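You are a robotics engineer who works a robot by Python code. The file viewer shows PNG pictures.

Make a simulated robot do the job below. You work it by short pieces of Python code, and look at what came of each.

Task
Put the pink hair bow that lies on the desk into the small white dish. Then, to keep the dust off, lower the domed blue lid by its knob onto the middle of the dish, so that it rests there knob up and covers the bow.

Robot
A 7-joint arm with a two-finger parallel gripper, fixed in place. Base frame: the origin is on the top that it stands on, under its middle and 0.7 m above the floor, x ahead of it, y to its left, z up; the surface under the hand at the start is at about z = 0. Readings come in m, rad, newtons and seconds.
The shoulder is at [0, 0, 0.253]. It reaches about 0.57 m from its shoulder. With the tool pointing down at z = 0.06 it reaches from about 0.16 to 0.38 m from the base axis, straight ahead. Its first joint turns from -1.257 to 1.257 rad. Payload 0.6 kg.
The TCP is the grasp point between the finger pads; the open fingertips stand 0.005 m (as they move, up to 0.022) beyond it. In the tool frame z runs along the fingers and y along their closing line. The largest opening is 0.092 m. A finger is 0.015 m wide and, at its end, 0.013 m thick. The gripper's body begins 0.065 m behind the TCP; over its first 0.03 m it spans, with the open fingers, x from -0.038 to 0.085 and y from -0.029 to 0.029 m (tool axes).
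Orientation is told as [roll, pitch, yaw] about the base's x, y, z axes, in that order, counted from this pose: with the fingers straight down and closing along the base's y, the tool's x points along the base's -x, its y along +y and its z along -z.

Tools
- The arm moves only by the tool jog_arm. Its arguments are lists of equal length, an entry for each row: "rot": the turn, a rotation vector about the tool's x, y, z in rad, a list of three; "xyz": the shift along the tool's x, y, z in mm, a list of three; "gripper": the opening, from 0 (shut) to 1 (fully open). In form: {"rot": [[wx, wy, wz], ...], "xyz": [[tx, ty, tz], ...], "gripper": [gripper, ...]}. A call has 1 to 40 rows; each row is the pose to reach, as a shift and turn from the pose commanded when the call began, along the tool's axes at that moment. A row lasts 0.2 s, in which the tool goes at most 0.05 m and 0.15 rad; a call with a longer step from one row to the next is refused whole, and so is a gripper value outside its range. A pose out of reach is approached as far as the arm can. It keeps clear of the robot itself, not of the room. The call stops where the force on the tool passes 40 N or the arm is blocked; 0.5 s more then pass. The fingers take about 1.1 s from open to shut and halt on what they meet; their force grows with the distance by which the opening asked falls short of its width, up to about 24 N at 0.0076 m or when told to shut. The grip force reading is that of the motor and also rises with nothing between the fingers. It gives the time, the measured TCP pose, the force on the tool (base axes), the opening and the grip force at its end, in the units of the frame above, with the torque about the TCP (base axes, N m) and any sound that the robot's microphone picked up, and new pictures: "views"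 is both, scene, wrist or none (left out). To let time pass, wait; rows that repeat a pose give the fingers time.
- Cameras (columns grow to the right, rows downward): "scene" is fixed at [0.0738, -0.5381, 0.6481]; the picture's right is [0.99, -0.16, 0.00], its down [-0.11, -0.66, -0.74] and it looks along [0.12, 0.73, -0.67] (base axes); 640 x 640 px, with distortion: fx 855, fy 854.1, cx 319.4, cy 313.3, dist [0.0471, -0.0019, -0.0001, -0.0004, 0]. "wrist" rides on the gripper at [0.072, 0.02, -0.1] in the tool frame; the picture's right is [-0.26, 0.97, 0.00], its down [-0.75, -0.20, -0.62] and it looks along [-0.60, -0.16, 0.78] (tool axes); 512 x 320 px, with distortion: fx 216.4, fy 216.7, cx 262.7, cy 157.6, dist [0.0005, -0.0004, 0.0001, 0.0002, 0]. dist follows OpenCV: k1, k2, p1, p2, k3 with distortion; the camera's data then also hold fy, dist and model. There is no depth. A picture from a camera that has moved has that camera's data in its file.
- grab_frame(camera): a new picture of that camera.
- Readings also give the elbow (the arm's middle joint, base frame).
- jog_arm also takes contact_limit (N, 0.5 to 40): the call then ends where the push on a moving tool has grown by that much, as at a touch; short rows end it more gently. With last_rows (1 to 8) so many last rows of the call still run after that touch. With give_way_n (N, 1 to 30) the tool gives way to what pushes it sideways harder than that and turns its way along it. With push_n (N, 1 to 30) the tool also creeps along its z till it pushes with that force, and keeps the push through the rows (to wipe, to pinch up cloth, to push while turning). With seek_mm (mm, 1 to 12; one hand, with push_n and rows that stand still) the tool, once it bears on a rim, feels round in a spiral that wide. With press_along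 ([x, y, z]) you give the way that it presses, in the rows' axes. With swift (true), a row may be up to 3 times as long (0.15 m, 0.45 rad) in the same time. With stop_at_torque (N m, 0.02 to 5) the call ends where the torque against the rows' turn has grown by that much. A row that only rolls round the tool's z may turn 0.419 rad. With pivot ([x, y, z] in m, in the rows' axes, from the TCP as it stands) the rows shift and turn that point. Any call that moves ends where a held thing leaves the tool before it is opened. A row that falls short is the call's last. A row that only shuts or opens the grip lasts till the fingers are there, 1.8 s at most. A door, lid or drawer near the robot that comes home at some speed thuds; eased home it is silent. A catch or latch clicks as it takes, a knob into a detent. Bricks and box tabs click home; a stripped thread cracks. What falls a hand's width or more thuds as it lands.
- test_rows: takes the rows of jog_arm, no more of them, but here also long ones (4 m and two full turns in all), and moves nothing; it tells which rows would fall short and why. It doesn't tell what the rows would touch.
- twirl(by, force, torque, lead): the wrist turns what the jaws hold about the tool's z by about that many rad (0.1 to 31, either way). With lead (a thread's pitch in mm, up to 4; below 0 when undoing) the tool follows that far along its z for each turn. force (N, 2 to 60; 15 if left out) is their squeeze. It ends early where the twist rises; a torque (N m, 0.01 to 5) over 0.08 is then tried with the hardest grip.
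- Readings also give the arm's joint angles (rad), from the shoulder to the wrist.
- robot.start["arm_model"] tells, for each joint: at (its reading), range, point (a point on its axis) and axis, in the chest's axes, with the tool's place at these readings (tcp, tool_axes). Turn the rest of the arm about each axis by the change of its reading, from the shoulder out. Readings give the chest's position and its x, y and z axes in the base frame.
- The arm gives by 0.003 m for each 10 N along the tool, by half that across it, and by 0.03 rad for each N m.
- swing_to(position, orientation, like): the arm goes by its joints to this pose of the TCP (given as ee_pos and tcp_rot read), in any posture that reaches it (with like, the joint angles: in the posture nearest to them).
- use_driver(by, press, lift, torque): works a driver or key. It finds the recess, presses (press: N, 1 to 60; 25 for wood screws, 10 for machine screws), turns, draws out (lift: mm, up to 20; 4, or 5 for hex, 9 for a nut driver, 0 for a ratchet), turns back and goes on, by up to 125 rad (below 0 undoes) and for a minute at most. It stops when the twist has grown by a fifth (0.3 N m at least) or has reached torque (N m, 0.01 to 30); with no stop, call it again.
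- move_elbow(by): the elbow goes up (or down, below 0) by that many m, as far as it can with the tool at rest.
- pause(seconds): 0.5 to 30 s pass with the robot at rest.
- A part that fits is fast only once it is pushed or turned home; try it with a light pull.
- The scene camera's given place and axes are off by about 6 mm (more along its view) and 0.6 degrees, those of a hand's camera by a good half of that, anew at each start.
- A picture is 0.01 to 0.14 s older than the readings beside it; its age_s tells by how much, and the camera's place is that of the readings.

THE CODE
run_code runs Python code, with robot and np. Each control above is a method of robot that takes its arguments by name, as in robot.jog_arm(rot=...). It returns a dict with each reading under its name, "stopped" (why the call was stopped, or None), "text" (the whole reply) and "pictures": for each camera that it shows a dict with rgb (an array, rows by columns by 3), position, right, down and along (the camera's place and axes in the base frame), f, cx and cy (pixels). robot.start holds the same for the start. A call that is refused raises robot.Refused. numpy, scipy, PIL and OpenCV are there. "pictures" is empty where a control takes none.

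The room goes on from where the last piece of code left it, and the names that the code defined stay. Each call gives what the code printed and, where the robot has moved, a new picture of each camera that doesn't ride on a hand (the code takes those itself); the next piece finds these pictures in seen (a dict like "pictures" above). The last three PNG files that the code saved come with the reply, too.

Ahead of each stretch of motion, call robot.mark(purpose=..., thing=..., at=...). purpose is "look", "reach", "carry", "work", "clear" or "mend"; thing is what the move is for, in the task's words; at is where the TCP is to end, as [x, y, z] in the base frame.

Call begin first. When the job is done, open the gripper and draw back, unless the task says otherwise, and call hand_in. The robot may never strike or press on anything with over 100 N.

Request:
begin()

```text
The code runs in /workdir/runs/start0.
t: 0.0
ee_pos: [0.2101, 0.133, 0.2702]
tcp_rot: [0.001, 0.0, 0.0]
ft_force: [0.5, -1.0, 0.2]
wrist_torque: [-0.02, -0.01, 0.02]
opening: 0.0919
gripper_force: 0.0
joint angles: [-0.559, 0.19, 0.007, 1.396, 0.0, 1.553, 0.567]
elbow: [0.0493, 0.0304, 0.4361]
chest position: [-0.0002, 0.0003, 0.2536]
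chest axes: [[1.0, 0.0, 0.0], [0.0, 1.0, 0.0], [0.0, 0.0, 1.0]]
at 0 s; pictures: scene
```

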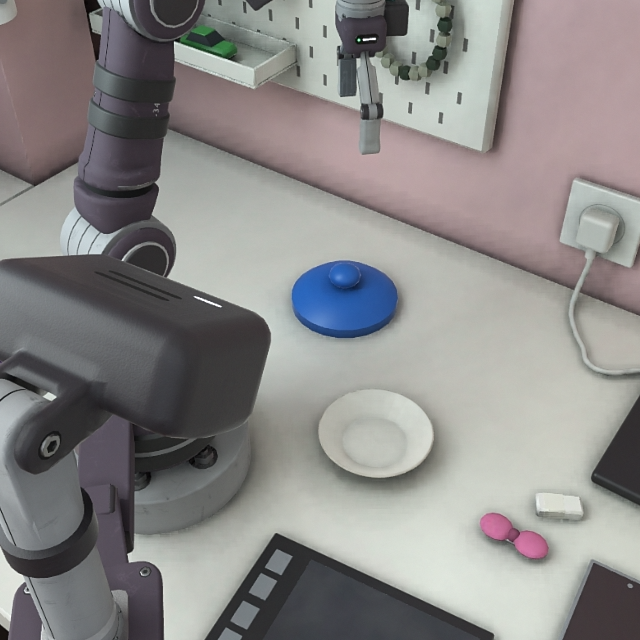

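```python
from PIL import Image
import cv2
print({k:(v if k!='pictures' else None) for k,v in robot.start.items()})
s=robot.grab_frame(camera='scene'); w=robot.grab_frame(camera='wrist')
S=s['pictures']['scene']; W=w['pictures']['wrist']
for p in (S,W): print({k:v for k,v in p.items() if k!='rgb'})
Image.fromarray(S['rgb']).crop((260,230,620,590)).resize((1080,1080),Image.LANCZOS).save('s.png')
Image.fromarray(W['rgb']).resize((1280,800),Image.LANCZOS).save('w.png')
```

```text
{'stopped': None, 'text': 't: 0.0\nee_pos: [0.2101, 0.133, 0.2702]\ntcp_rot: [0.001, 0.0, 0.0]\nft_force: [0.5, -1.0, 0.2]\nwrist_torque: [-0.02, -0.01, 0.02]\nopening: 0.0919\ngripper_force: 0.0\njoint angles: [-0.559, 0.19, 0.007, 1.396, 0.0, 1.553, 0.567]\nelbow: [0.0493, 0.0304, 0.4361]\nchest position: [-0.0002, 0.0003, 0.2536]\nchest axes: [[1.0, 0.0, 0.0], [0.0, 1.0, 0.0], [0.0, 0.0, 1.0]]', 't': 0.0, 'ee_pos': [0.2101, 0.133, 0.2702], 'tcp_rot': [0.001, 0.0, 0.0], 'ft_force': [0.5, -1.0, 0.2], 'wrist_torque': [-0.02, -0.01, 0.02], 'opening': 0.0919, 'gripper_force': 0.0, 'joint angles': [-0.559, 0.19, 0.007, 1.396, 0.0, 1.553, 0.567], 'elbow': [0.0493, 0.0304, 0.4361], 'chest position': [-0.0002, 0.0003, 0.2536], 'chest axes': [[1.0, 0.0, 0.0], [0.0, 1.0, 0.0], [0.0, 0.0, 1.0]], 'pictures': None, 'arm_model': {'at': [-0.55885, 0.18989, 0.00768, 1.39696, 0.00017, 1.55422, 0.56636], 'range': [[-1.20428, 1.20428], [-1.46608, 2.05949], [-2.56563, 2.56563], [0.03491, 2.56563], [-1.46608, 1.46608], [-2.00713, 2.00713], [-3.00197, 3.00197]], 'point': [[0.0, 0.0, -0.103], [0.0, 0.0, 0.0], [0.0091, 0.0057, 0.056], [0.0491, 0.0309, 0.1823], [0.17, 0.1078, 0.2027], [0.2098, 0.133, 0.2019], [0.2098, 0.1331, 0.1439]], 'axis': [[0.0, 0.0, -1.0], [-0.5302, 0.8479, 0.0], [0.16, 0.1, 0.982], [-0.5365, 0.8439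, 0.0014], [-0.0142, -0.0073, -0.9999], [-0.5364, 0.844, 0.0014], [-0.0002, 0.0016, -1.0]], 'slides': [False, False, False, False, False, False, False], 'tcp': [0.2097, 0.1333, 0.0179], 'tool_axes': [[-1.0, 0.0003, 0.0002], [0.0003, 1.0, 0.0016], [-0.0002, 0.0016, -1.0]]}}
{'position': array([ 0.0738, -0.5381,  0.6481]), 'right': array([ 0.9877, -0.1565,  0.    ]), 'down': array([-0.1051, -0.6636, -0.7406]), 'along': array([ 0.1159,  0.7315, -0.6719]), 'f': 855.0, 'cx': 319.4, 'cy': 313.3, 'fy': 854.1, 'dist': array([ 0.0471, -0.0019, -0.0001, -0.0004,  0.    ]), 'model': 'radial', 'age_s': 0.064}
{'position': array([0.1379, 0.1526, 0.3717]), 'right': array([2.618e-01, 9.651e-01, 3.000e-04]), 'down': array([ 0.7537, -0.2048,  0.6244]), 'along': array([ 0.6028, -0.1633, -0.7811]), 'f': 216.4, 'cx': 262.7, 'cy': 157.6, 'fy': 216.7, 'dist': array([ 0.0005, -0.0004,  0.0001,  0.0002,  0.    ]), 'model': 'radial', 'age_s': 0.056}
at 0 s; pictures: s.png, w.png
```

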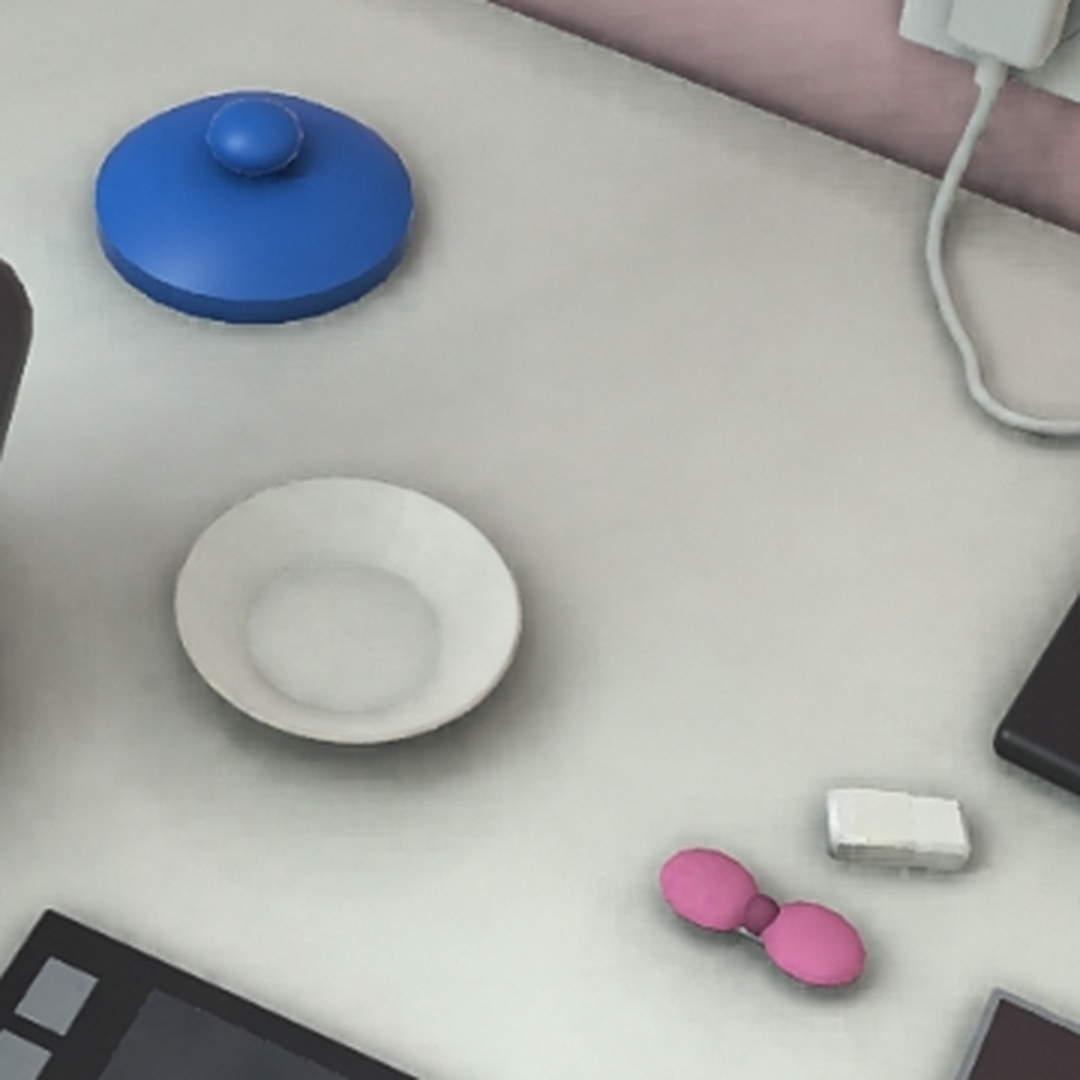

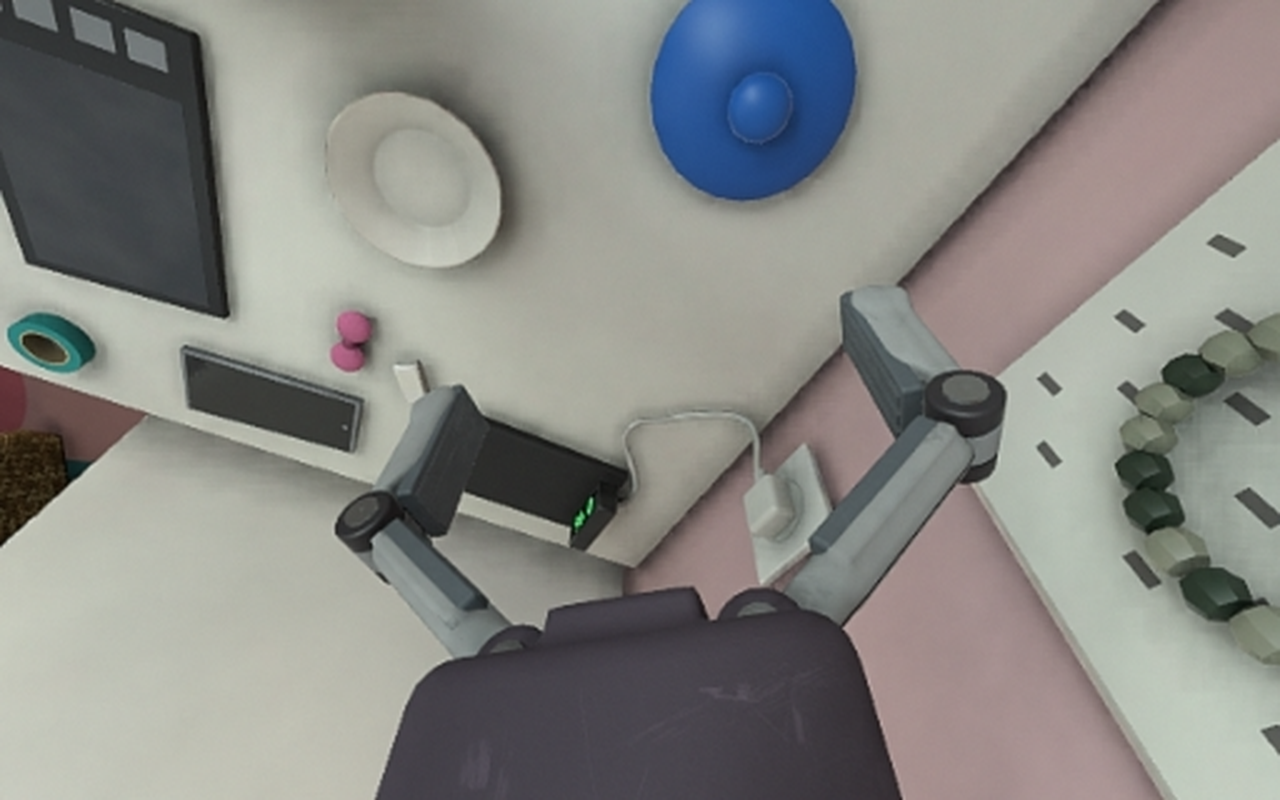

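```python
from scipy.spatial.transform import Rotation as Rot
from scipy.optimize import least_squares
def K(p): return np.array([[p['f'],0,p['cx']],[0,p['fy'],p['cy']],[0,0,1]])
def Rc(p): return np.array([p['right'],p['down'],p['along']])
def ray(p,uv):
    n=cv2.undistortPoints(np.array([[uv]],float),K(p),np.array(p['dist']))[0,0]
    d=Rc(p).T@np.array([n[0],n[1],1]); return d/np.linalg.norm(d)
def onz(p,uv,z):
    d=ray(p,uv); o=np.array(p['position']); return o+d*(z-o[2])/d[2]
def proj(p,X):
    X=np.atleast_2d(X).astype(float); c=(X-p['position'])@Rc(p).T
    return cv2.projectPoints(c,np.zeros(3),np.zeros(3),K(p),np.array(p['dist']))[0][:,0]
def tri(*obs):
    A=np.zeros((3,3));b=np.zeros(3)
    for p,uv in obs:
        d=ray(p,uv);M=np.eye(3)-np.outer(d,d);A+=M;b+=M@p['position']
    X=np.linalg.solve(A,b)
    return X.round(4),[round(float(np.linalg.norm(np.cross(X-p['position'],ray(p,uv)))),4) for p,uv in obs]
def crop(p,box,k,name):
    Image.fromarray(p['rgb']).crop(box).resize(((box[2]-box[0])*k,(box[3]-box[1])*k),Image.BICUBIC).save(name)
sc=lambda u,v:(260+(u+.5)/3-.5,230+(v+.5)/3-.5)
wc=lambda u,v:((u+.5)/2.5-.5,(v+.5)/2.5-.5)
print('knob',tri((S,sc(255,136)),(W,wc(760,107))))
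print('dish bottom',tri((S,sc(343,637)),(W,wc(421,177))))
print('dish rim',tri((S,sc(348,610)),(W,wc(414,180))))
print('lobe1',tri((S,sc(708,889)),(W,wc(354,326))))
print('lobe2',tri((S,sc(814,943)),(W,wc(347,357))))
print('knot',onz(S,sc(761,912),0.01))
print('tcp',proj(S,robot.start['ee_pos']))
crop(S,(465,480,595,580),9,'s.png'); crop(S,(280,245,410,345),9,'l.png'); crop(W,(110,0,360,170),5,'w.png')
```

```text
knob (array([0.2167, 0.1918, 0.0316]), [0.0017, 0.0017])
dish bottom (array([ 0.206 , -0.027 ,  0.0037]), [0.002, 0.002])
dish rim (array([ 0.2057, -0.0264,  0.016 ]), [0.0034, 0.0034])
lobe1 (array([ 0.2924, -0.1366,  0.0054]), [0.0011, 0.0011])
lobe2 (array([ 0.3163, -0.1591,  0.0064]), [0.0011, 0.0011])
knot [ 0.3046377 -0.1488342  0.01     ]
tcp [[352.73948835 110.8557771 ]]
at 0 s; pictures: s.png, l.png, w.png
```

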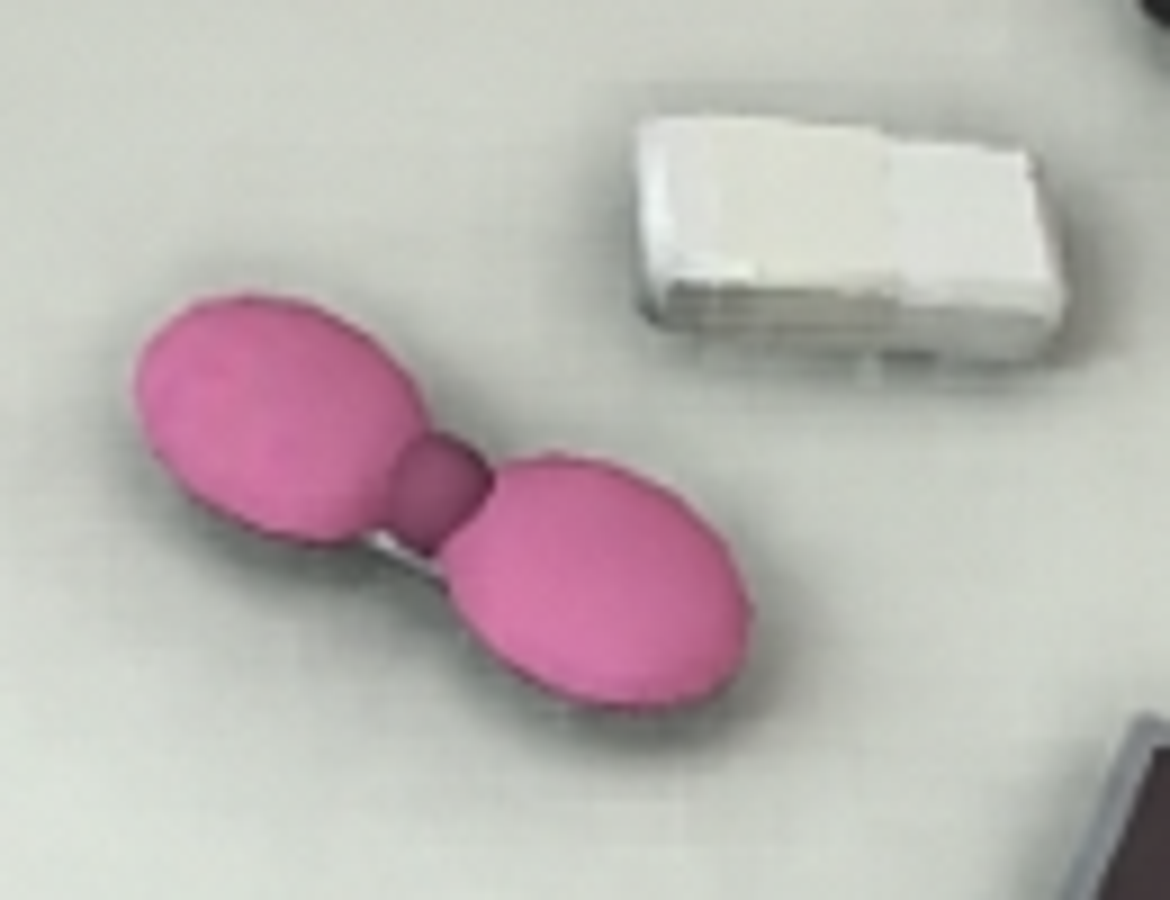

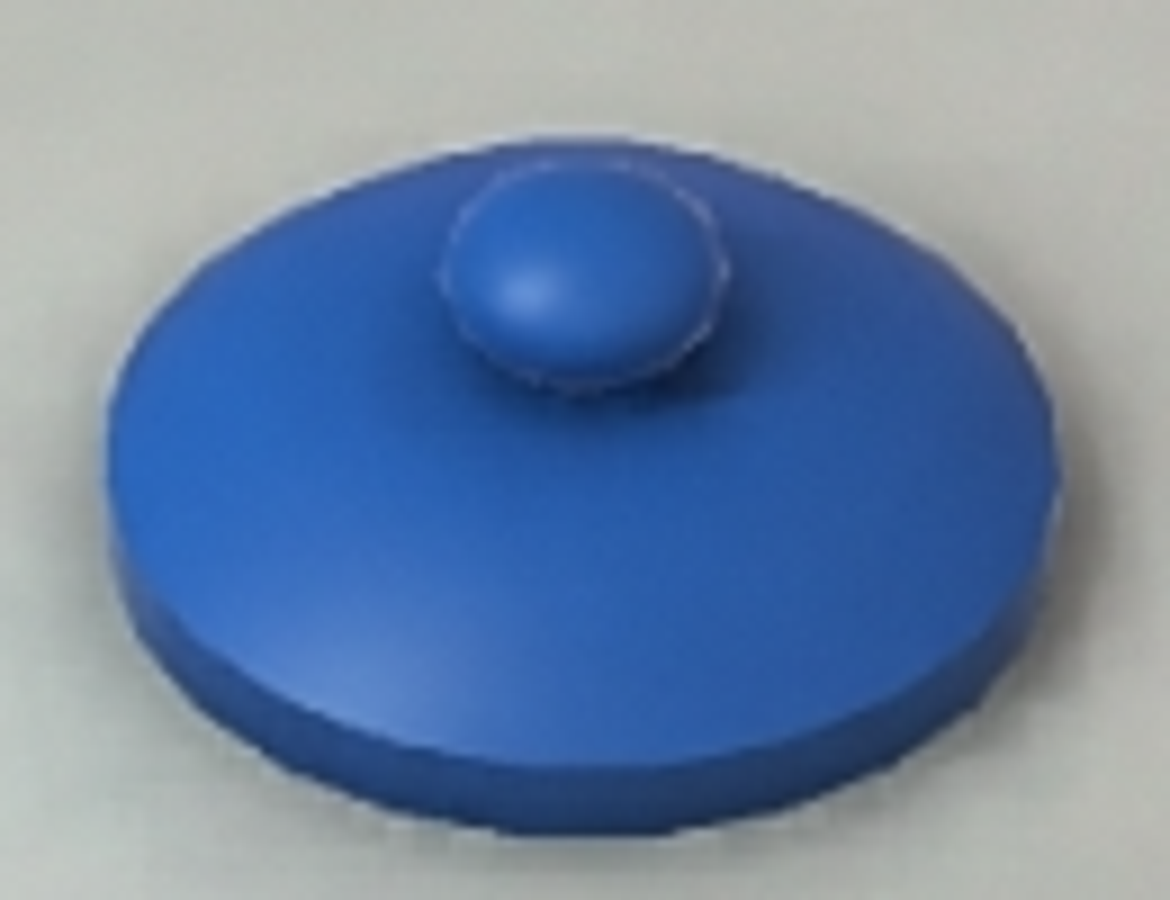

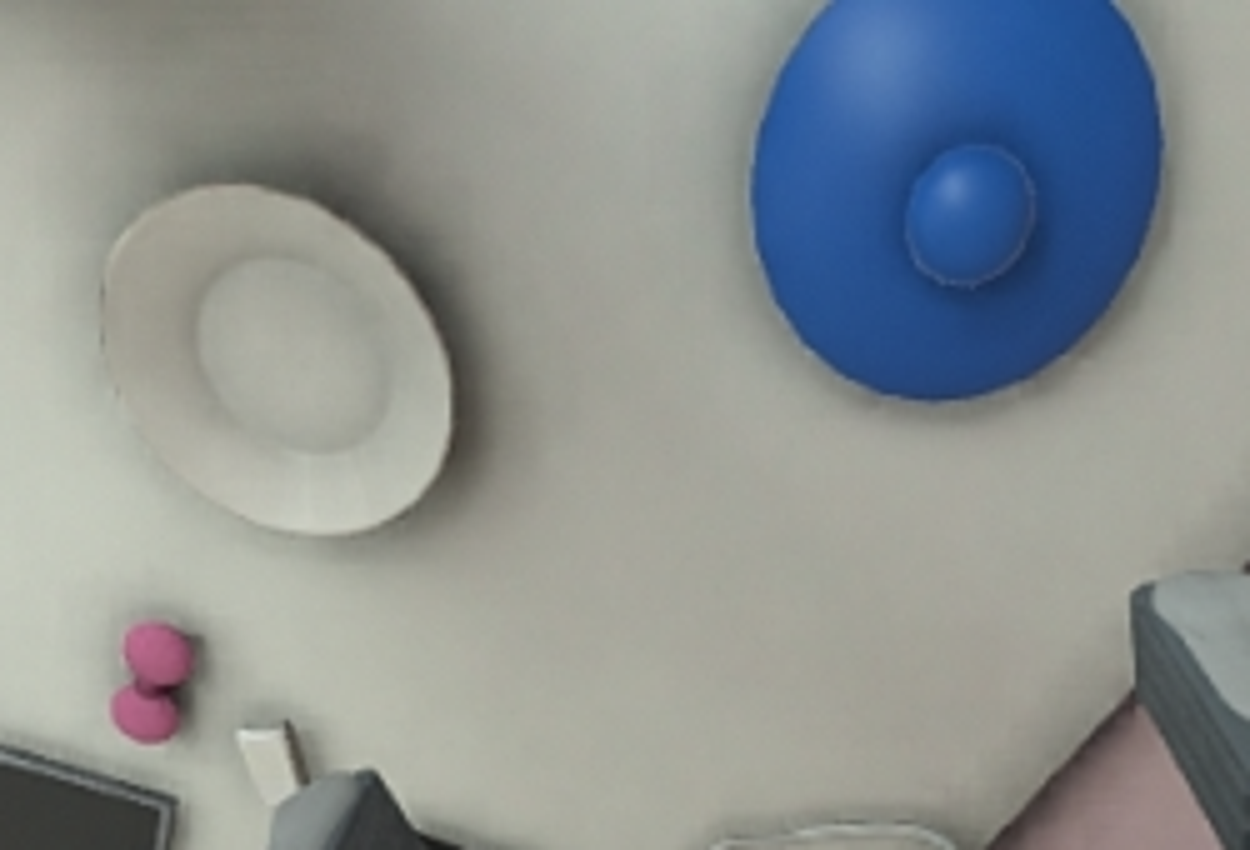

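```python
crop(S,(0,0,640,640),2,'s.png'); crop(S,(310,0,430,170),7,'l.png')
bc=lambda u,v:(465+(u+.5)/9-.5,480+(v+.5)/9-.5)
c=np.array([0.3043,-0.148]); a=np.array([0.0239,-0.0225]);a/=np.linalg.norm(a); n=np.array([-a[1],a[0]])
for nm,uv,z in [('er',(650,325),0),('er',(1050,360),0),('er',(640,120),0.008),('bowend',(145,350),0.006),('bowend',(740,660),0.006),('side',(330,310),0.006),('side',(240,530),0.006),('knot',(470,440),0.006),('knot',(405,545),0.006)]:
    X=onz(S,bc(*uv),z); print(nm,X.round(4),round((X[:2]-c)@a,4),round((X[:2]-c)@n,4))
p=np.array(robot.start['ee_pos'])
for dy in (-0.059,-0.046,0.046,0.059): print(dy,proj(S,[p+[-.0075,dy,-.005],p+[.0075,dy,-.005]]).round(1).tolist())
```

```text
er [ 0.3349 -0.1281  0.    ] 0.0086 0.0355
er [ 0.3722 -0.1378  0.    ] 0.0425 0.054
er [ 0.339  -0.1098  0.008 ] -0.0009 0.0516
bowend [ 0.2828 -0.1272  0.006 ] -0.0299 0.0004
bowend [ 0.3279 -0.1687  0.006 ] 0.0314 0.0011
side [ 0.3021 -0.1255  0.006 ] -0.0171 0.0149
side [ 0.2857 -0.1481  0.006 ] -0.0135 -0.0128
knot [ 0.3108 -0.1418  0.006 ] 0.0004 0.0089
knot [ 0.3008 -0.1521  0.006 ] 0.0002 -0.0054
-0.059 [[356.8, 151.5], [374.3, 150.0]]
-0.046 [[353.9, 143.5], [371.2, 142.0]]
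0.046 [[335.5, 91.9], [351.4, 90.7]]
0.059 [[333.2, 85.3], [348.9, 84.2]]
at 0 s; pictures: s.png, l.png
```

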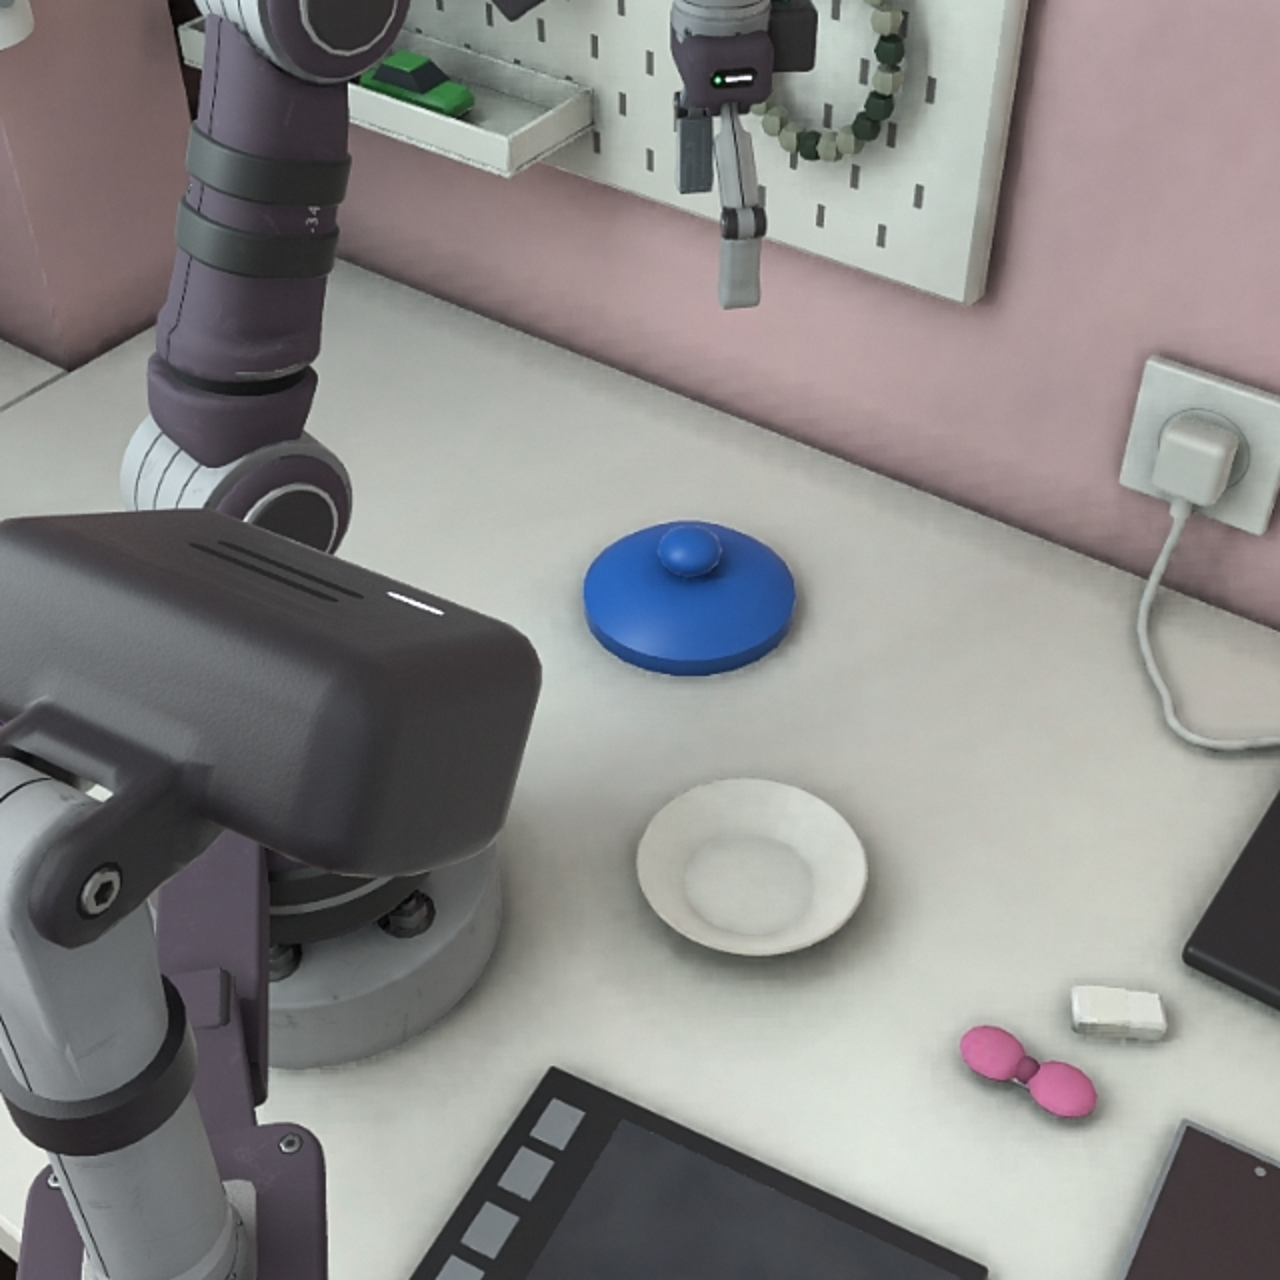

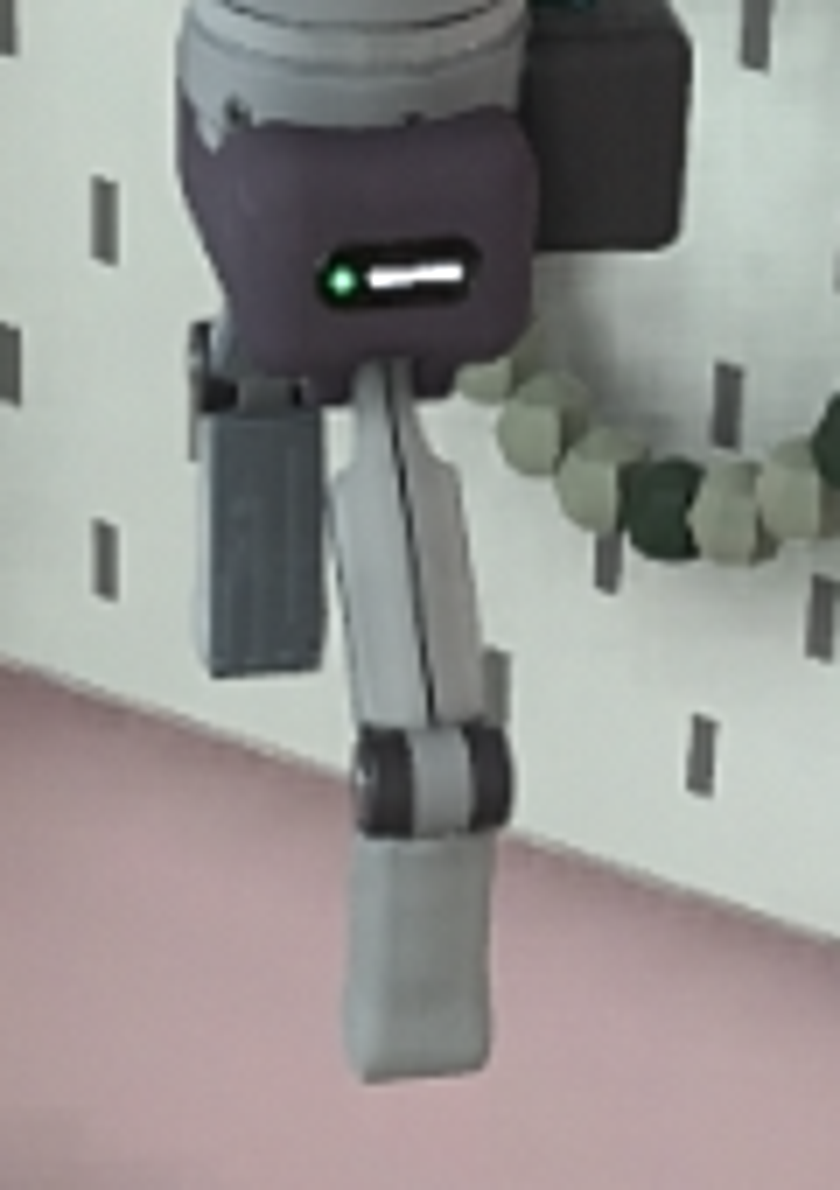

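```python
R0=np.diag([-1.,1,-1])
def Rt(rpy): return Rot.from_euler('xyz',rpy).as_matrix()@R0
cmd={'p':np.array([0.2099,0.1331,0.2710]),'R':Rt([0.001,0,0]),'g':1.0}
def rows_for(poses):
    return dict(rot=[Rot.from_matrix(cmd['R'].T@R).as_rotvec().tolist() for p,R,g in poses],
                xyz=[(cmd['R'].T@(p-cmd['p'])*1000).tolist() for p,R,g in poses],gripper=[float(g) for p,R,g in poses])
def path(ctrl,rpy,g,n,gspan=(0,0.7),rspan=(0,0.9)):
    P=[cmd['p']]+[np.array(c,float) for c in ctrl]
    def bez(t):
        Q=list(P)
        while len(Q)>1: Q=[(1-t)*Q[i]+t*Q[i+1] for i in range(len(Q)-1)]
        return Q[0]
    ts=np.linspace(0,1,400);B=np.array([bez(t) for t in ts]);L=np.r_[0,np.cumsum(np.linalg.norm(np.diff(B,axis=0),axis=1))]
    rv=Rot.from_matrix(cmd['R'].T@(Rt(rpy) if rpy is not None else cmd['R'])).as_rotvec()
    ease=lambda u:(1-np.cos(np.pi*np.clip(u,0,1)))/2
    out=[]
    for i in range(1,n+1):
        u=i/n; t=np.interp(ease(u)*L[-1],L,ts) if L[-1]>0 else 1
        out.append((bez(t),cmd['R']@Rot.from_rotvec(rv*ease((u-rspan[0])/(rspan[1]-rspan[0]))).as_matrix(),
                    cmd['g']+(g-cmd['g'])*np.clip((u-gspan[0])/(gspan[1]-gspan[0]),0,1)))
    return out
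log=[]
def run(poses,**kw):
    r=robot.jog_arm(**rows_for(poses),views='both',**kw)
    if r['stopped'] is None: cmd.update(p=poses[-1][0],R=poses[-1][1],g=poses[-1][2])
    else: cmd.update(p=np.array(r['ee_pos']),R=Rt(r['tcp_rot']),g=poses[-1][2])
    print(r['text']); print('cmd',cmd['p'].round(4)); log.append(r); return r
yaw=-0.755
ps=path([[0.302,-0.146,0.17],[0.302,-0.146,0.07]],[0,0,yaw],0.43,13)
print(robot.test_rows(**rows_for(ps))['text'])
print(robot.test_rows(**rows_for([(np.array([0.302,-0.146,0.02]),Rt([0,0,yaw]),0.4)]))['text'])
```

```text
every row is in reach
every row is in reach
at 0 s; pictures: scene
```

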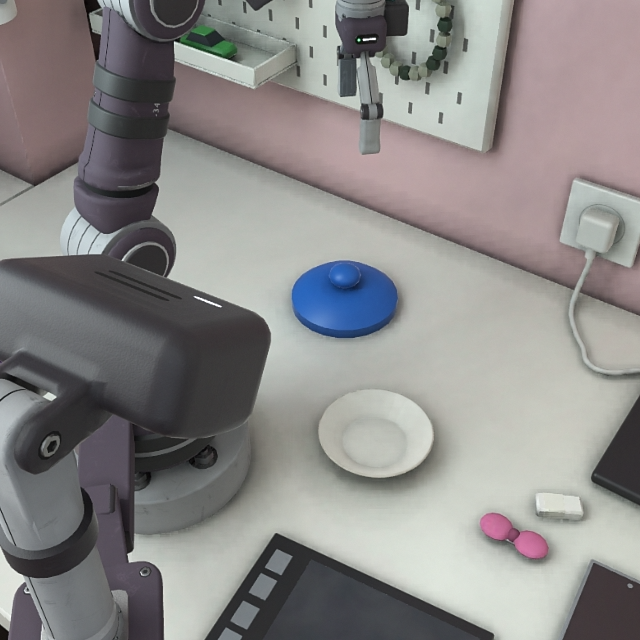

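```python
robot.mark(purpose='reach',thing='pink hair bow',at=[0.302,-0.146,0.024])
r=run(ps)
S1,W1=r['pictures']['scene'],r['pictures']['wrist']
crop(W1,(0,0,512,320),3,'w.png'); crop(S1,(440,400,620,580),6,'s.png')
```

```text
t: 3.1
ee_pos: [0.3024, -0.1457, 0.0688]
tcp_rot: [0.0, 0.005, -0.753]
ft_force: [0.6, 0.3, 0.1]
wrist_torque: [0.0, 0.01, -0.03]
opening: 0.0401
gripper_force: 0.0
joint angles: [0.391, 0.962, -0.162, 1.222, -0.236, 0.955, 0.461]
elbow: [0.1547, -0.0683, 0.3471]
joints allow a turn about the tool's z of: [3.665, -4.363]
chest position: [-0.0002, 0.0003, 0.2536]
chest axes: [[1.0, 0.0, 0.0], [0.0, 1.0, 0.0], [0.0, 0.0, 1.0]]
cmd [ 0.302 -0.146  0.07 ]
at 3 s; pictures: scene, w.png, s.png
```

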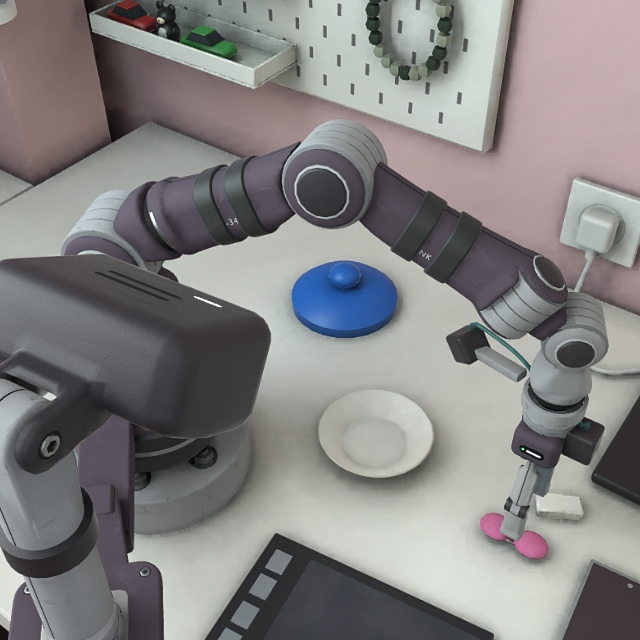

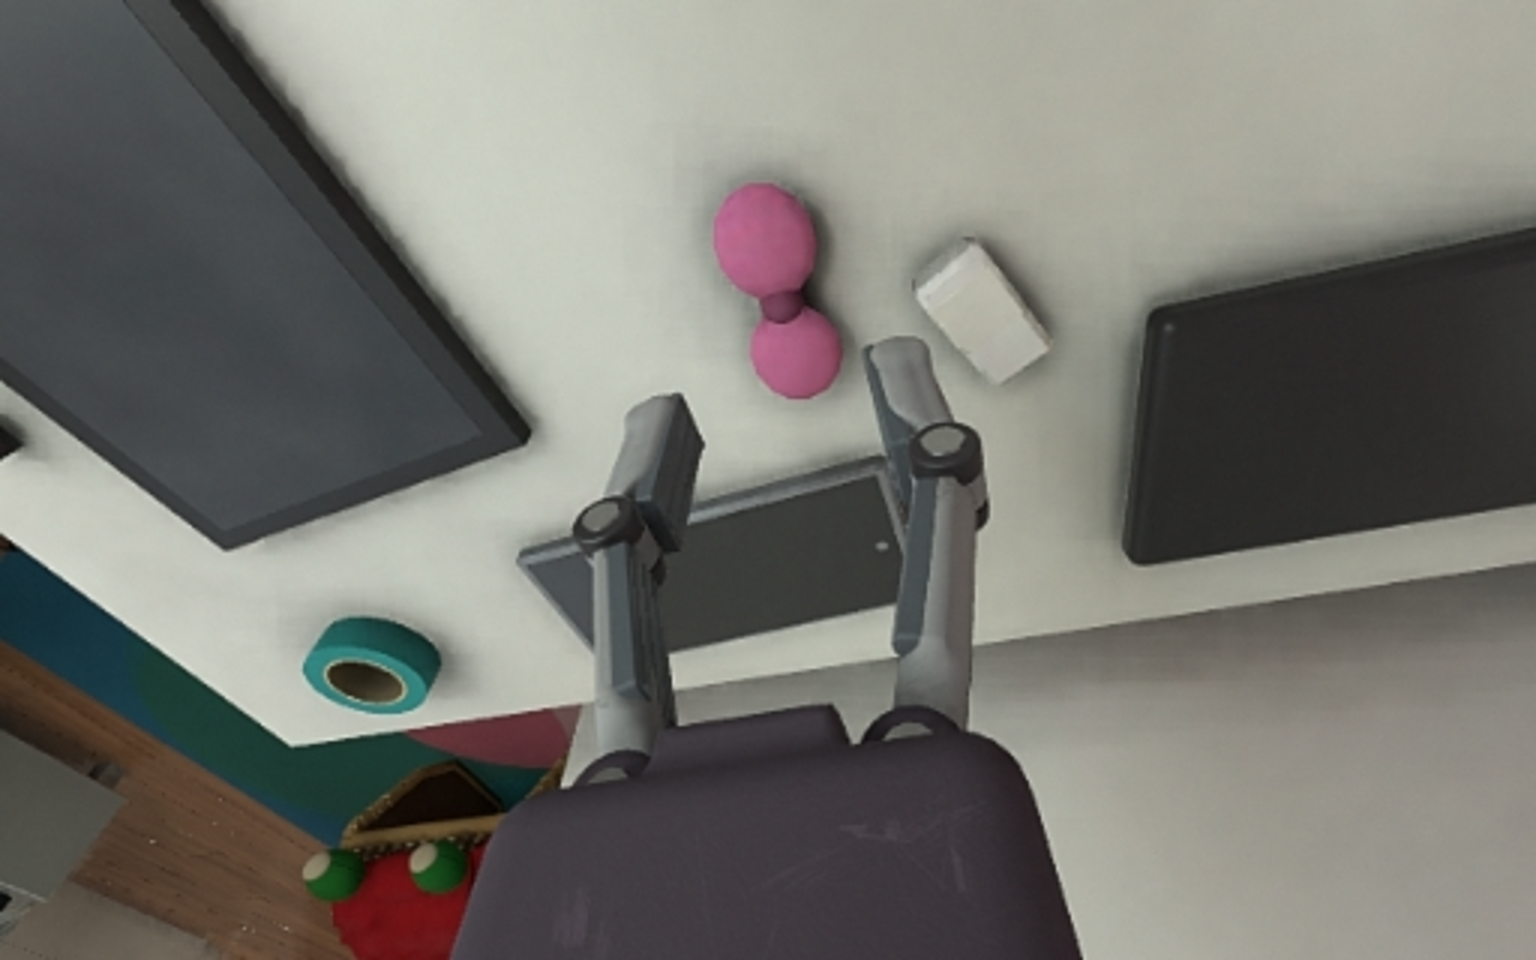

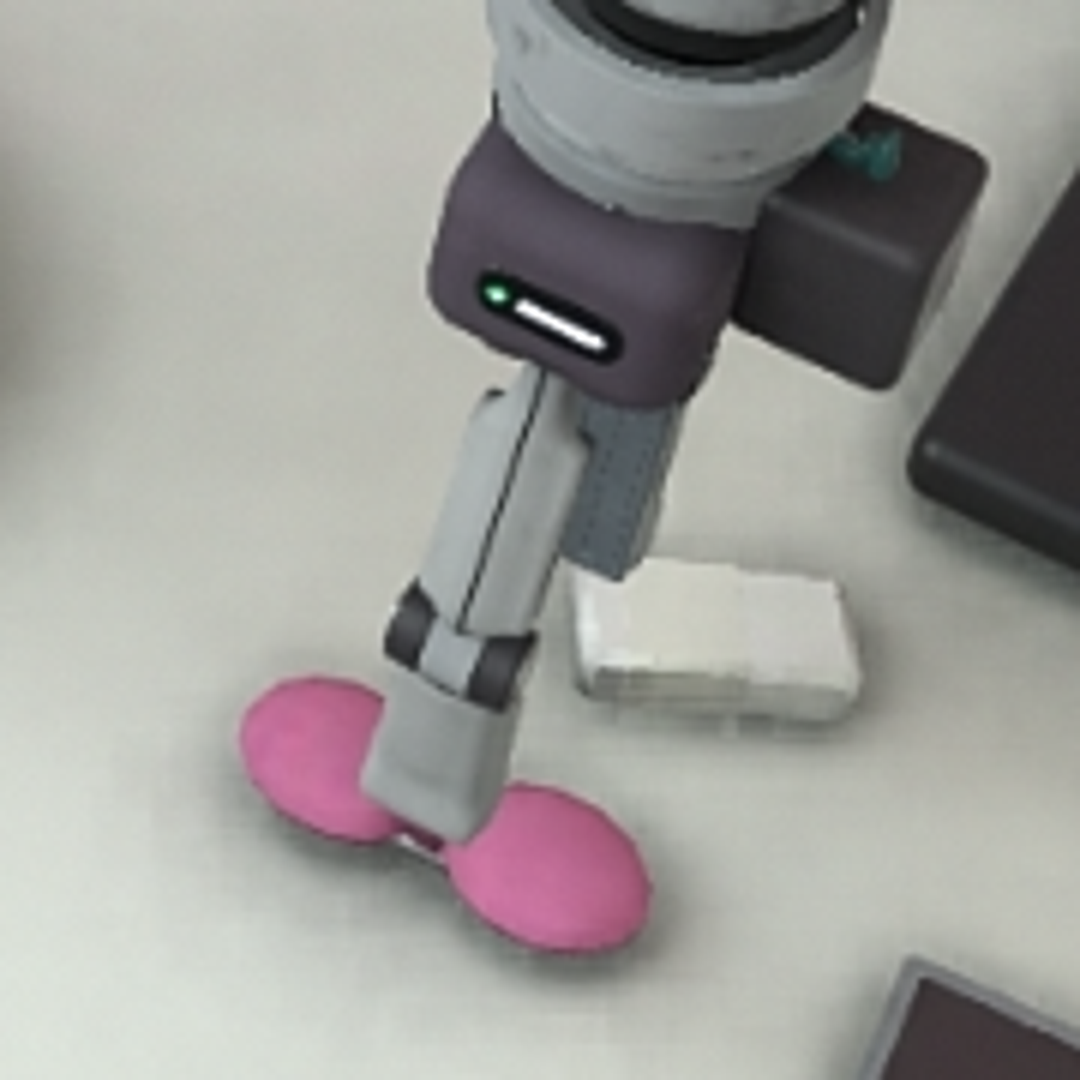

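```python
def tiles(items,name,h=12,k=12,cols=5):
    T=[]
    for p,(u,v) in items:
        M=np.array([[k,0,-k*u+h*k],[0,k,-k*v+h*k]],float)
        t=cv2.warpAffine(p['rgb'],M,(2*h*k,2*h*k),flags=cv2.INTER_CUBIC)
        cv2.drawMarker(t,(h*k,h*k),(255,0,0),cv2.MARKER_CROSS,14,1); t[:2]=255;t[:,:2]=255;T.append(t)
    while len(T)%cols: T.append(np.zeros_like(T[0]))
    Image.fromarray(np.vstack([np.hstack(T[i:i+cols]) for i in range(0,len(T),cols)])).save(name)
z=lambda u,v,k,o=(0,0):(o[0]+(u+.5)/k-.5,o[1]+(v+.5)/k-.5)
W['ee']=np.array(robot.start['ee_pos']);W['Rt']=Rt(robot.start['tcp_rot']);S['ee']=W['ee'];S['Rt']=W['Rt'];S['cam']='s';W['cam']='w'
def tag(r):
    for k_,p in r['pictures'].items(): p['ee']=np.array(r['ee_pos']);p['Rt']=Rt(r['tcp_rot']);p['cam']=k_[0]
    return r['pictures']['scene'],r['pictures']['wrist']
S1,W1=tag(r)
for p in (W,W1): print(p['Rt'].T@(p['position']-p['ee']), (Rc(p)@p['Rt']).round(4).tolist())
pts={'dot':[(S,z(1260,1171,2)),(W,z(345,427,2.5)),(W1,z(881,546,3))],
'tab1':[(S,z(553,1067,2)),(W,z(196,35,2.5))],
'tab2':[(S,z(987,1270,2)),(W,z(226,317,2.5)),(W1,z(526,442,3))],
'knob':[(S,z(585,275,9,(280,245))),(W,z(971,216,5,(110,0)))],
'l1':[(S,z(283,418,9,(465,480))),(W,z(160,655,5,(110,0))),(W1,z(765,241,3))],
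'l2':[(S,z(595,583,9,(465,480))),(W,z(146,712,5,(110,0))),(W1,z(797,351,3))],
'db':[(S,sc(343,637)),(W,z(293,355,5,(110,0)))],
'sock':[(S,z(1150,358,2)),(W,z(806,444,2.5))],
'tab3':[(W,z(27,263,2.5)),(W1,z(225,549,3))],
'ph':[(W,z(181,348,2.5)),(W1,z(516,560,3))],
'tape':[(W,z(44,347,2.5)),(W1,z(365,682,3))]}
tips=[(W,z(841,296,2.5),1,1,0),(W,z(461,385,2.5),1,-1,0),(W,z(489,421,2.5),-1,-1,0),(S,(339.7,96.3),1,1,0),(S,(355.5,95.3),-1,1,0),
(W1,z(865,348,3),1,1,1),(W1,z(681,393,3),1,-1,1),(W1,z(705,444,3),-1,-1,1),(S1,z(620,580,6,(440,400)),-1,1,1)]
tiles([o for v in pts.values() for o in v],'a.png',k=9,cols=6); tiles([t[:2] for t in tips],'b.png')
```

```text
[ 0.0722      0.01970149 -0.10148035] [[-0.2618, 0.9651, 0.0007], [-0.7537, -0.2042, -0.6246], [-0.6028, -0.1641, 0.7809]]
[ 0.0735864   0.01991374 -0.10233335] [[-0.2621, 0.9651, -0.0002], [-0.7533, -0.2047, -0.625], [-0.6032, -0.1637, 0.7806]]
at 3 s; pictures: a.png, b.png
```

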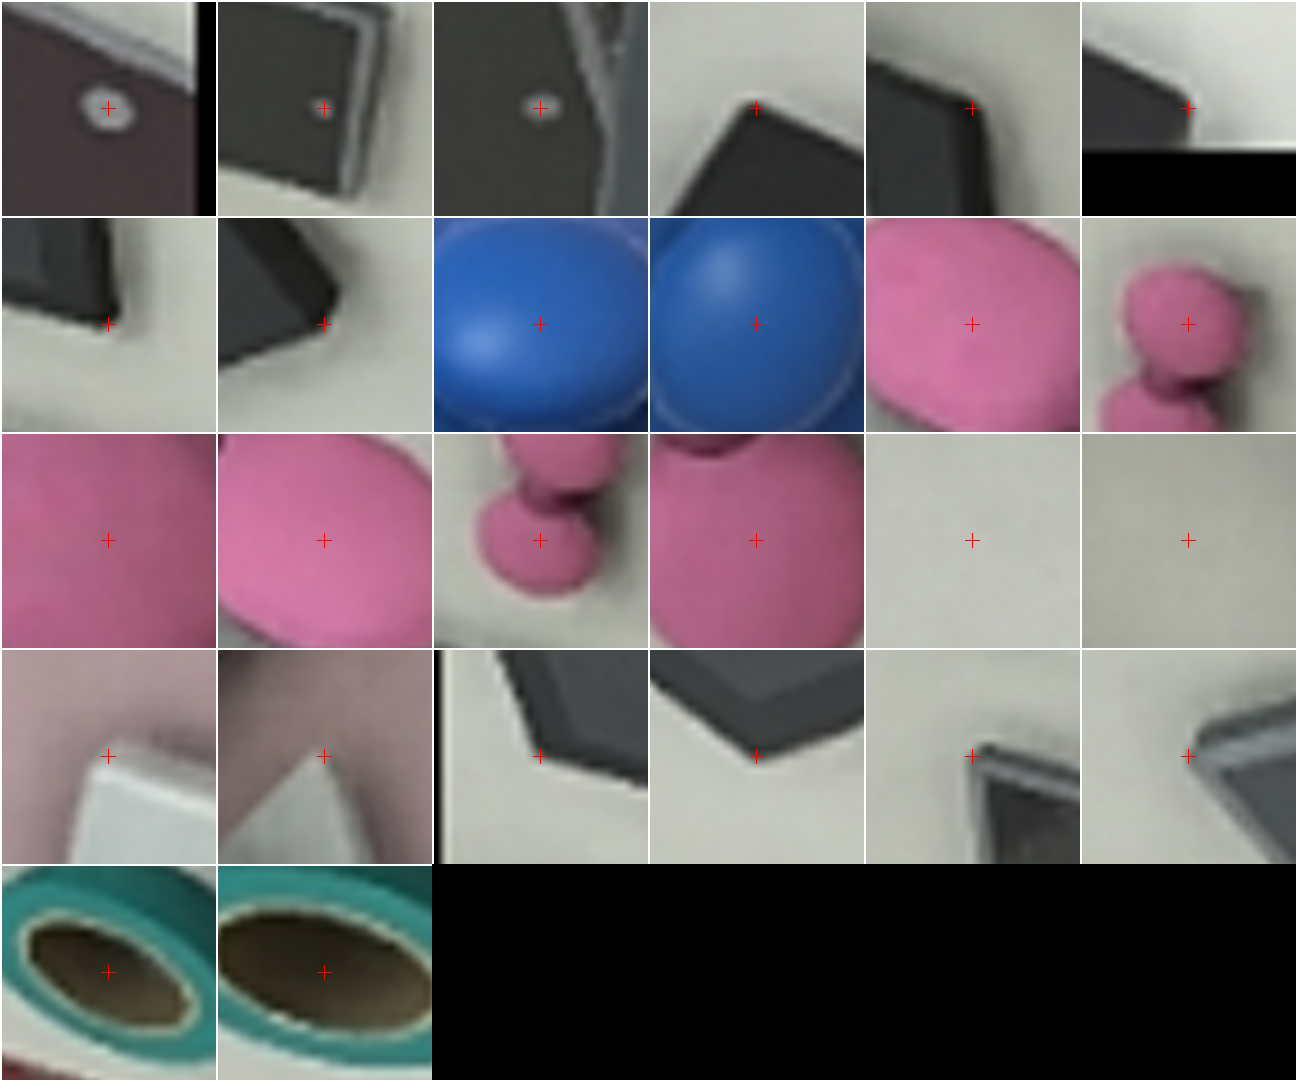

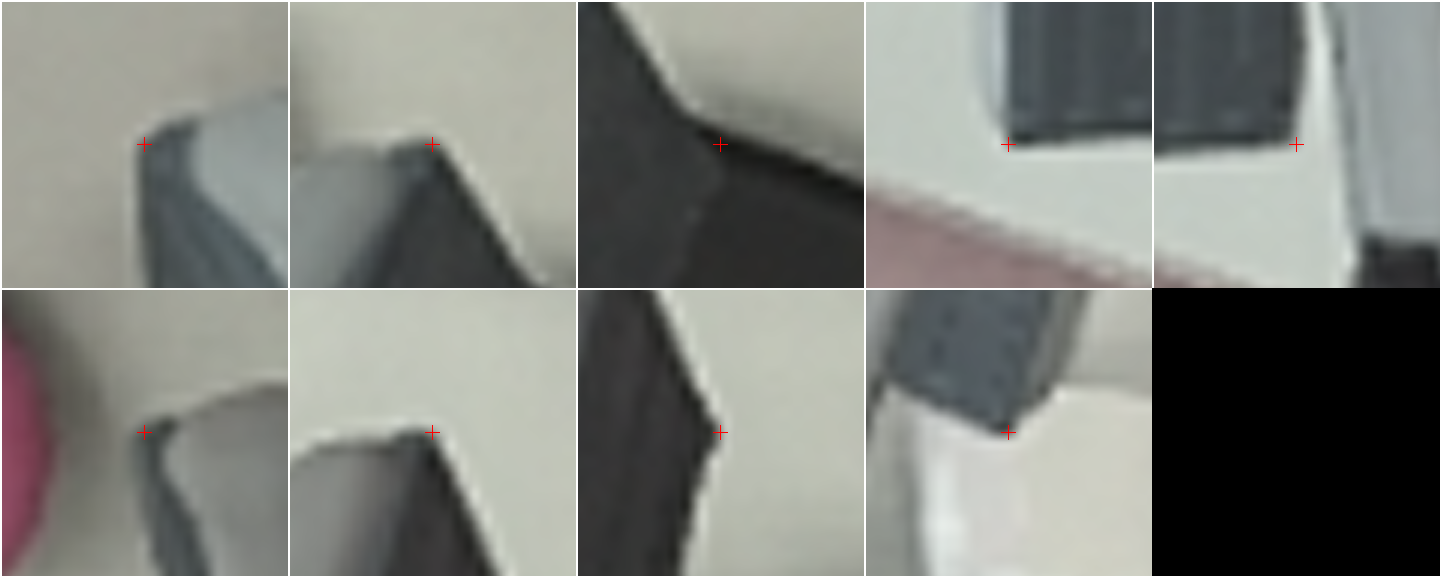

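```python
pts.pop('sock',None)
tips[2]=(W,(195.4,170.0),-1,-1,0)
opens={0:0.0919,1:0.0401}
def corr(p,x):
    q=dict(p); d=x[:6] if p['cam']=='s' else x[6:12]
    R=Rc(p); q['position']=p['position']+R.T@d[:3]; R2=Rot.from_rotvec(d[3:]).as_matrix()@R
    q['right'],q['down'],q['along']=R2; return q
def BA():
    names=list(pts); X0=np.array([tri(*pts[k])[0] for k in names]); no=len(opens)
    def f(x):
        e=list(x[:3]/0.005)+list(x[3:6]/0.008)+list(x[6:9]/0.0025)+list(x[9:12]/0.005)
        ext=x[12:12+no]; e.append((ext[0]-0.005)/0.0005)
        X=x[12+no:].reshape(-1,3)
        for k,P in zip(names,X):
            for p,uv in pts[k]: e+=list((proj(corr(p,x),P)[0]-uv)/0.7)
        for p,uv,sx,sy,i in tips:
            if p['cam']=='w':
                Rtool=Rc(p).T@(Rc(W)@W['Rt']); ee=p['position']-Rtool@np.array([0.072,0.02,-0.1005]); sg=1.0
            else: Rtool=p['Rt'];ee=p['ee'];sg=1.2
            e+=list((proj(corr(p,x),ee+Rtool@np.array([sx*0.007,sy*opens[i]/2,ext[i]]))[0]-uv)/sg)
        return np.array(e)
    s=least_squares(f,np.r_[np.zeros(12),[0.005]+[0.02]*(no-1),X0.ravel()],x_scale=0.001,loss='soft_l1')
    x=s.x; sd=np.sqrt(np.diag(np.linalg.inv(s.jac.T@s.jac)))
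    print('cost',s.cost,'cal',x[:12].round(4),'ext',x[12:12+no].round(4))
    for k,P,d in zip(names,x[12+no:].reshape(-1,3),sd[12+no:].reshape(-1,3)): print(k,P.round(4),d.round(4))
    print(s.fun.round(1))
    return x,dict(zip(names,x[12+no:].reshape(-1,3)))
cal,X=BA()
d=X['l2']-X['l1'];print((X['l1']+X['l2'])/2,np.arctan2(d[1],d[0]))
print(onz(corr(W1,cal),z(781,305,3),0.009),onz(W1,z(781,305,3),0.009))
```

```text
cost 4.769978044328917 cal [-0.0022 -0.0003  0.0028 -0.0055  0.004  -0.0077  0.0012 -0.     -0.001
 -0.0051 -0.003  -0.0065] ext [0.005  0.0204]
dot [ 0.3777 -0.202   0.0057] [0.0009 0.0009 0.0017]
tab1 [ 0.0978 -0.1046  0.0028] [0.0009 0.001  0.0016]
tab2 [ 0.2552 -0.2246  0.0034] [0.0006 0.0009 0.0015]
knob [0.2129 0.1949 0.0368] [0.0013 0.0013 0.0022]
l1 [ 0.2879 -0.1302  0.0056] [0.0006 0.0006 0.0017]
l2 [ 0.3113 -0.1524  0.0053] [0.0007 0.0007 0.0017]
db [ 0.202  -0.0214  0.0061] [0.0009 0.001  0.0017]
tab3 [ 0.1786 -0.3233  0.0066] [0.0013 0.003  0.0024]
ph [ 0.2684 -0.2768  0.0054] [0.0009 0.0058 0.0051]
tape [ 0.2363 -0.3707  0.0129] [0.0011 0.0048 0.0031]
[-0.4 -0.1  0.6 -0.7  0.5 -1.   0.5 -0.  -0.4 -1.  -0.6 -1.3  0.  -0.1
  0.   0.1  0.   0.1  0.1  0.4 -0.  -0.1 -0.5  0.   0.  -0.7  0.3  0.2
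 -0.3  0.2 -0.  -0.1 -0.2 -0.  -0.1  0.2 -0.8  0.   0.3 -0.2  0.   0.5
  0.  -0.1  0.2 -0.3  0.1  0.1  0.5  0.3 -0.4 -0.1  0.3  0.1 -0.1 -0.
  0.1 -0.   0.1 -0.  -0.   0.4 -0.5  0.4 -0.  -0.6  0.1  0.4  0.  -0.4
 -0.2 -0.6  0.2  0.3  0.1 -0.3 -0.  -0.1  0.3]
[ 0.29964371 -0.1413313   0.00544527] -0.7595807567044773
[ 0.29944606 -0.1414466   0.009     ] [ 0.29842175 -0.14358737  0.009     ]
at 3 s; pictures: none, as the robot has not moved
```

```python
robot.mark(purpose='reach',thing='pink hair bow',at=[0.2996,-0.1413,0.0235])
ps=path([[0.2996,-0.1415,0.055],[0.2996,-0.1415,0.0243]],[0,0,-0.76],0.43,5)
ps+=[ps[-1],(ps[-1][0],ps[-1][1],0.16)]
r=run(ps); S2,W2=tag(r)
crop(W2,(130,30,390,250),5,'w.png'); crop(S2,(440,420,620,600),6,'s.png')
```

```text
t: 5.9
ee_pos: [0.2995, -0.1407, 0.023]
tcp_rot: [0.001, 0.006, -0.761]
ft_force: [0.3, -0.3, 0.1]
mean force: [0.01, -0.31, 0.43]
wrist_torque: [0.02, 0.02, -0.01]
opening: 0.0205
gripper_force: 13.3
joint angles: [0.379, 1.091, -0.161, 1.239, -0.209, 0.812, 0.461]
elbow: [0.1672, -0.0674, 0.3195]
joints allow a turn about the tool's z of: [3.665, -4.363]
chest position: [-0.0002, 0.0003, 0.2536]
chest axes: [[1.0, 0.0, 0.0], [0.0, 1.0, 0.0], [0.0, 0.0, 1.0]]
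cmd [ 0.2996 -0.1415  0.0243]
at 6 s; pictures: scene, w.png, s.png
```

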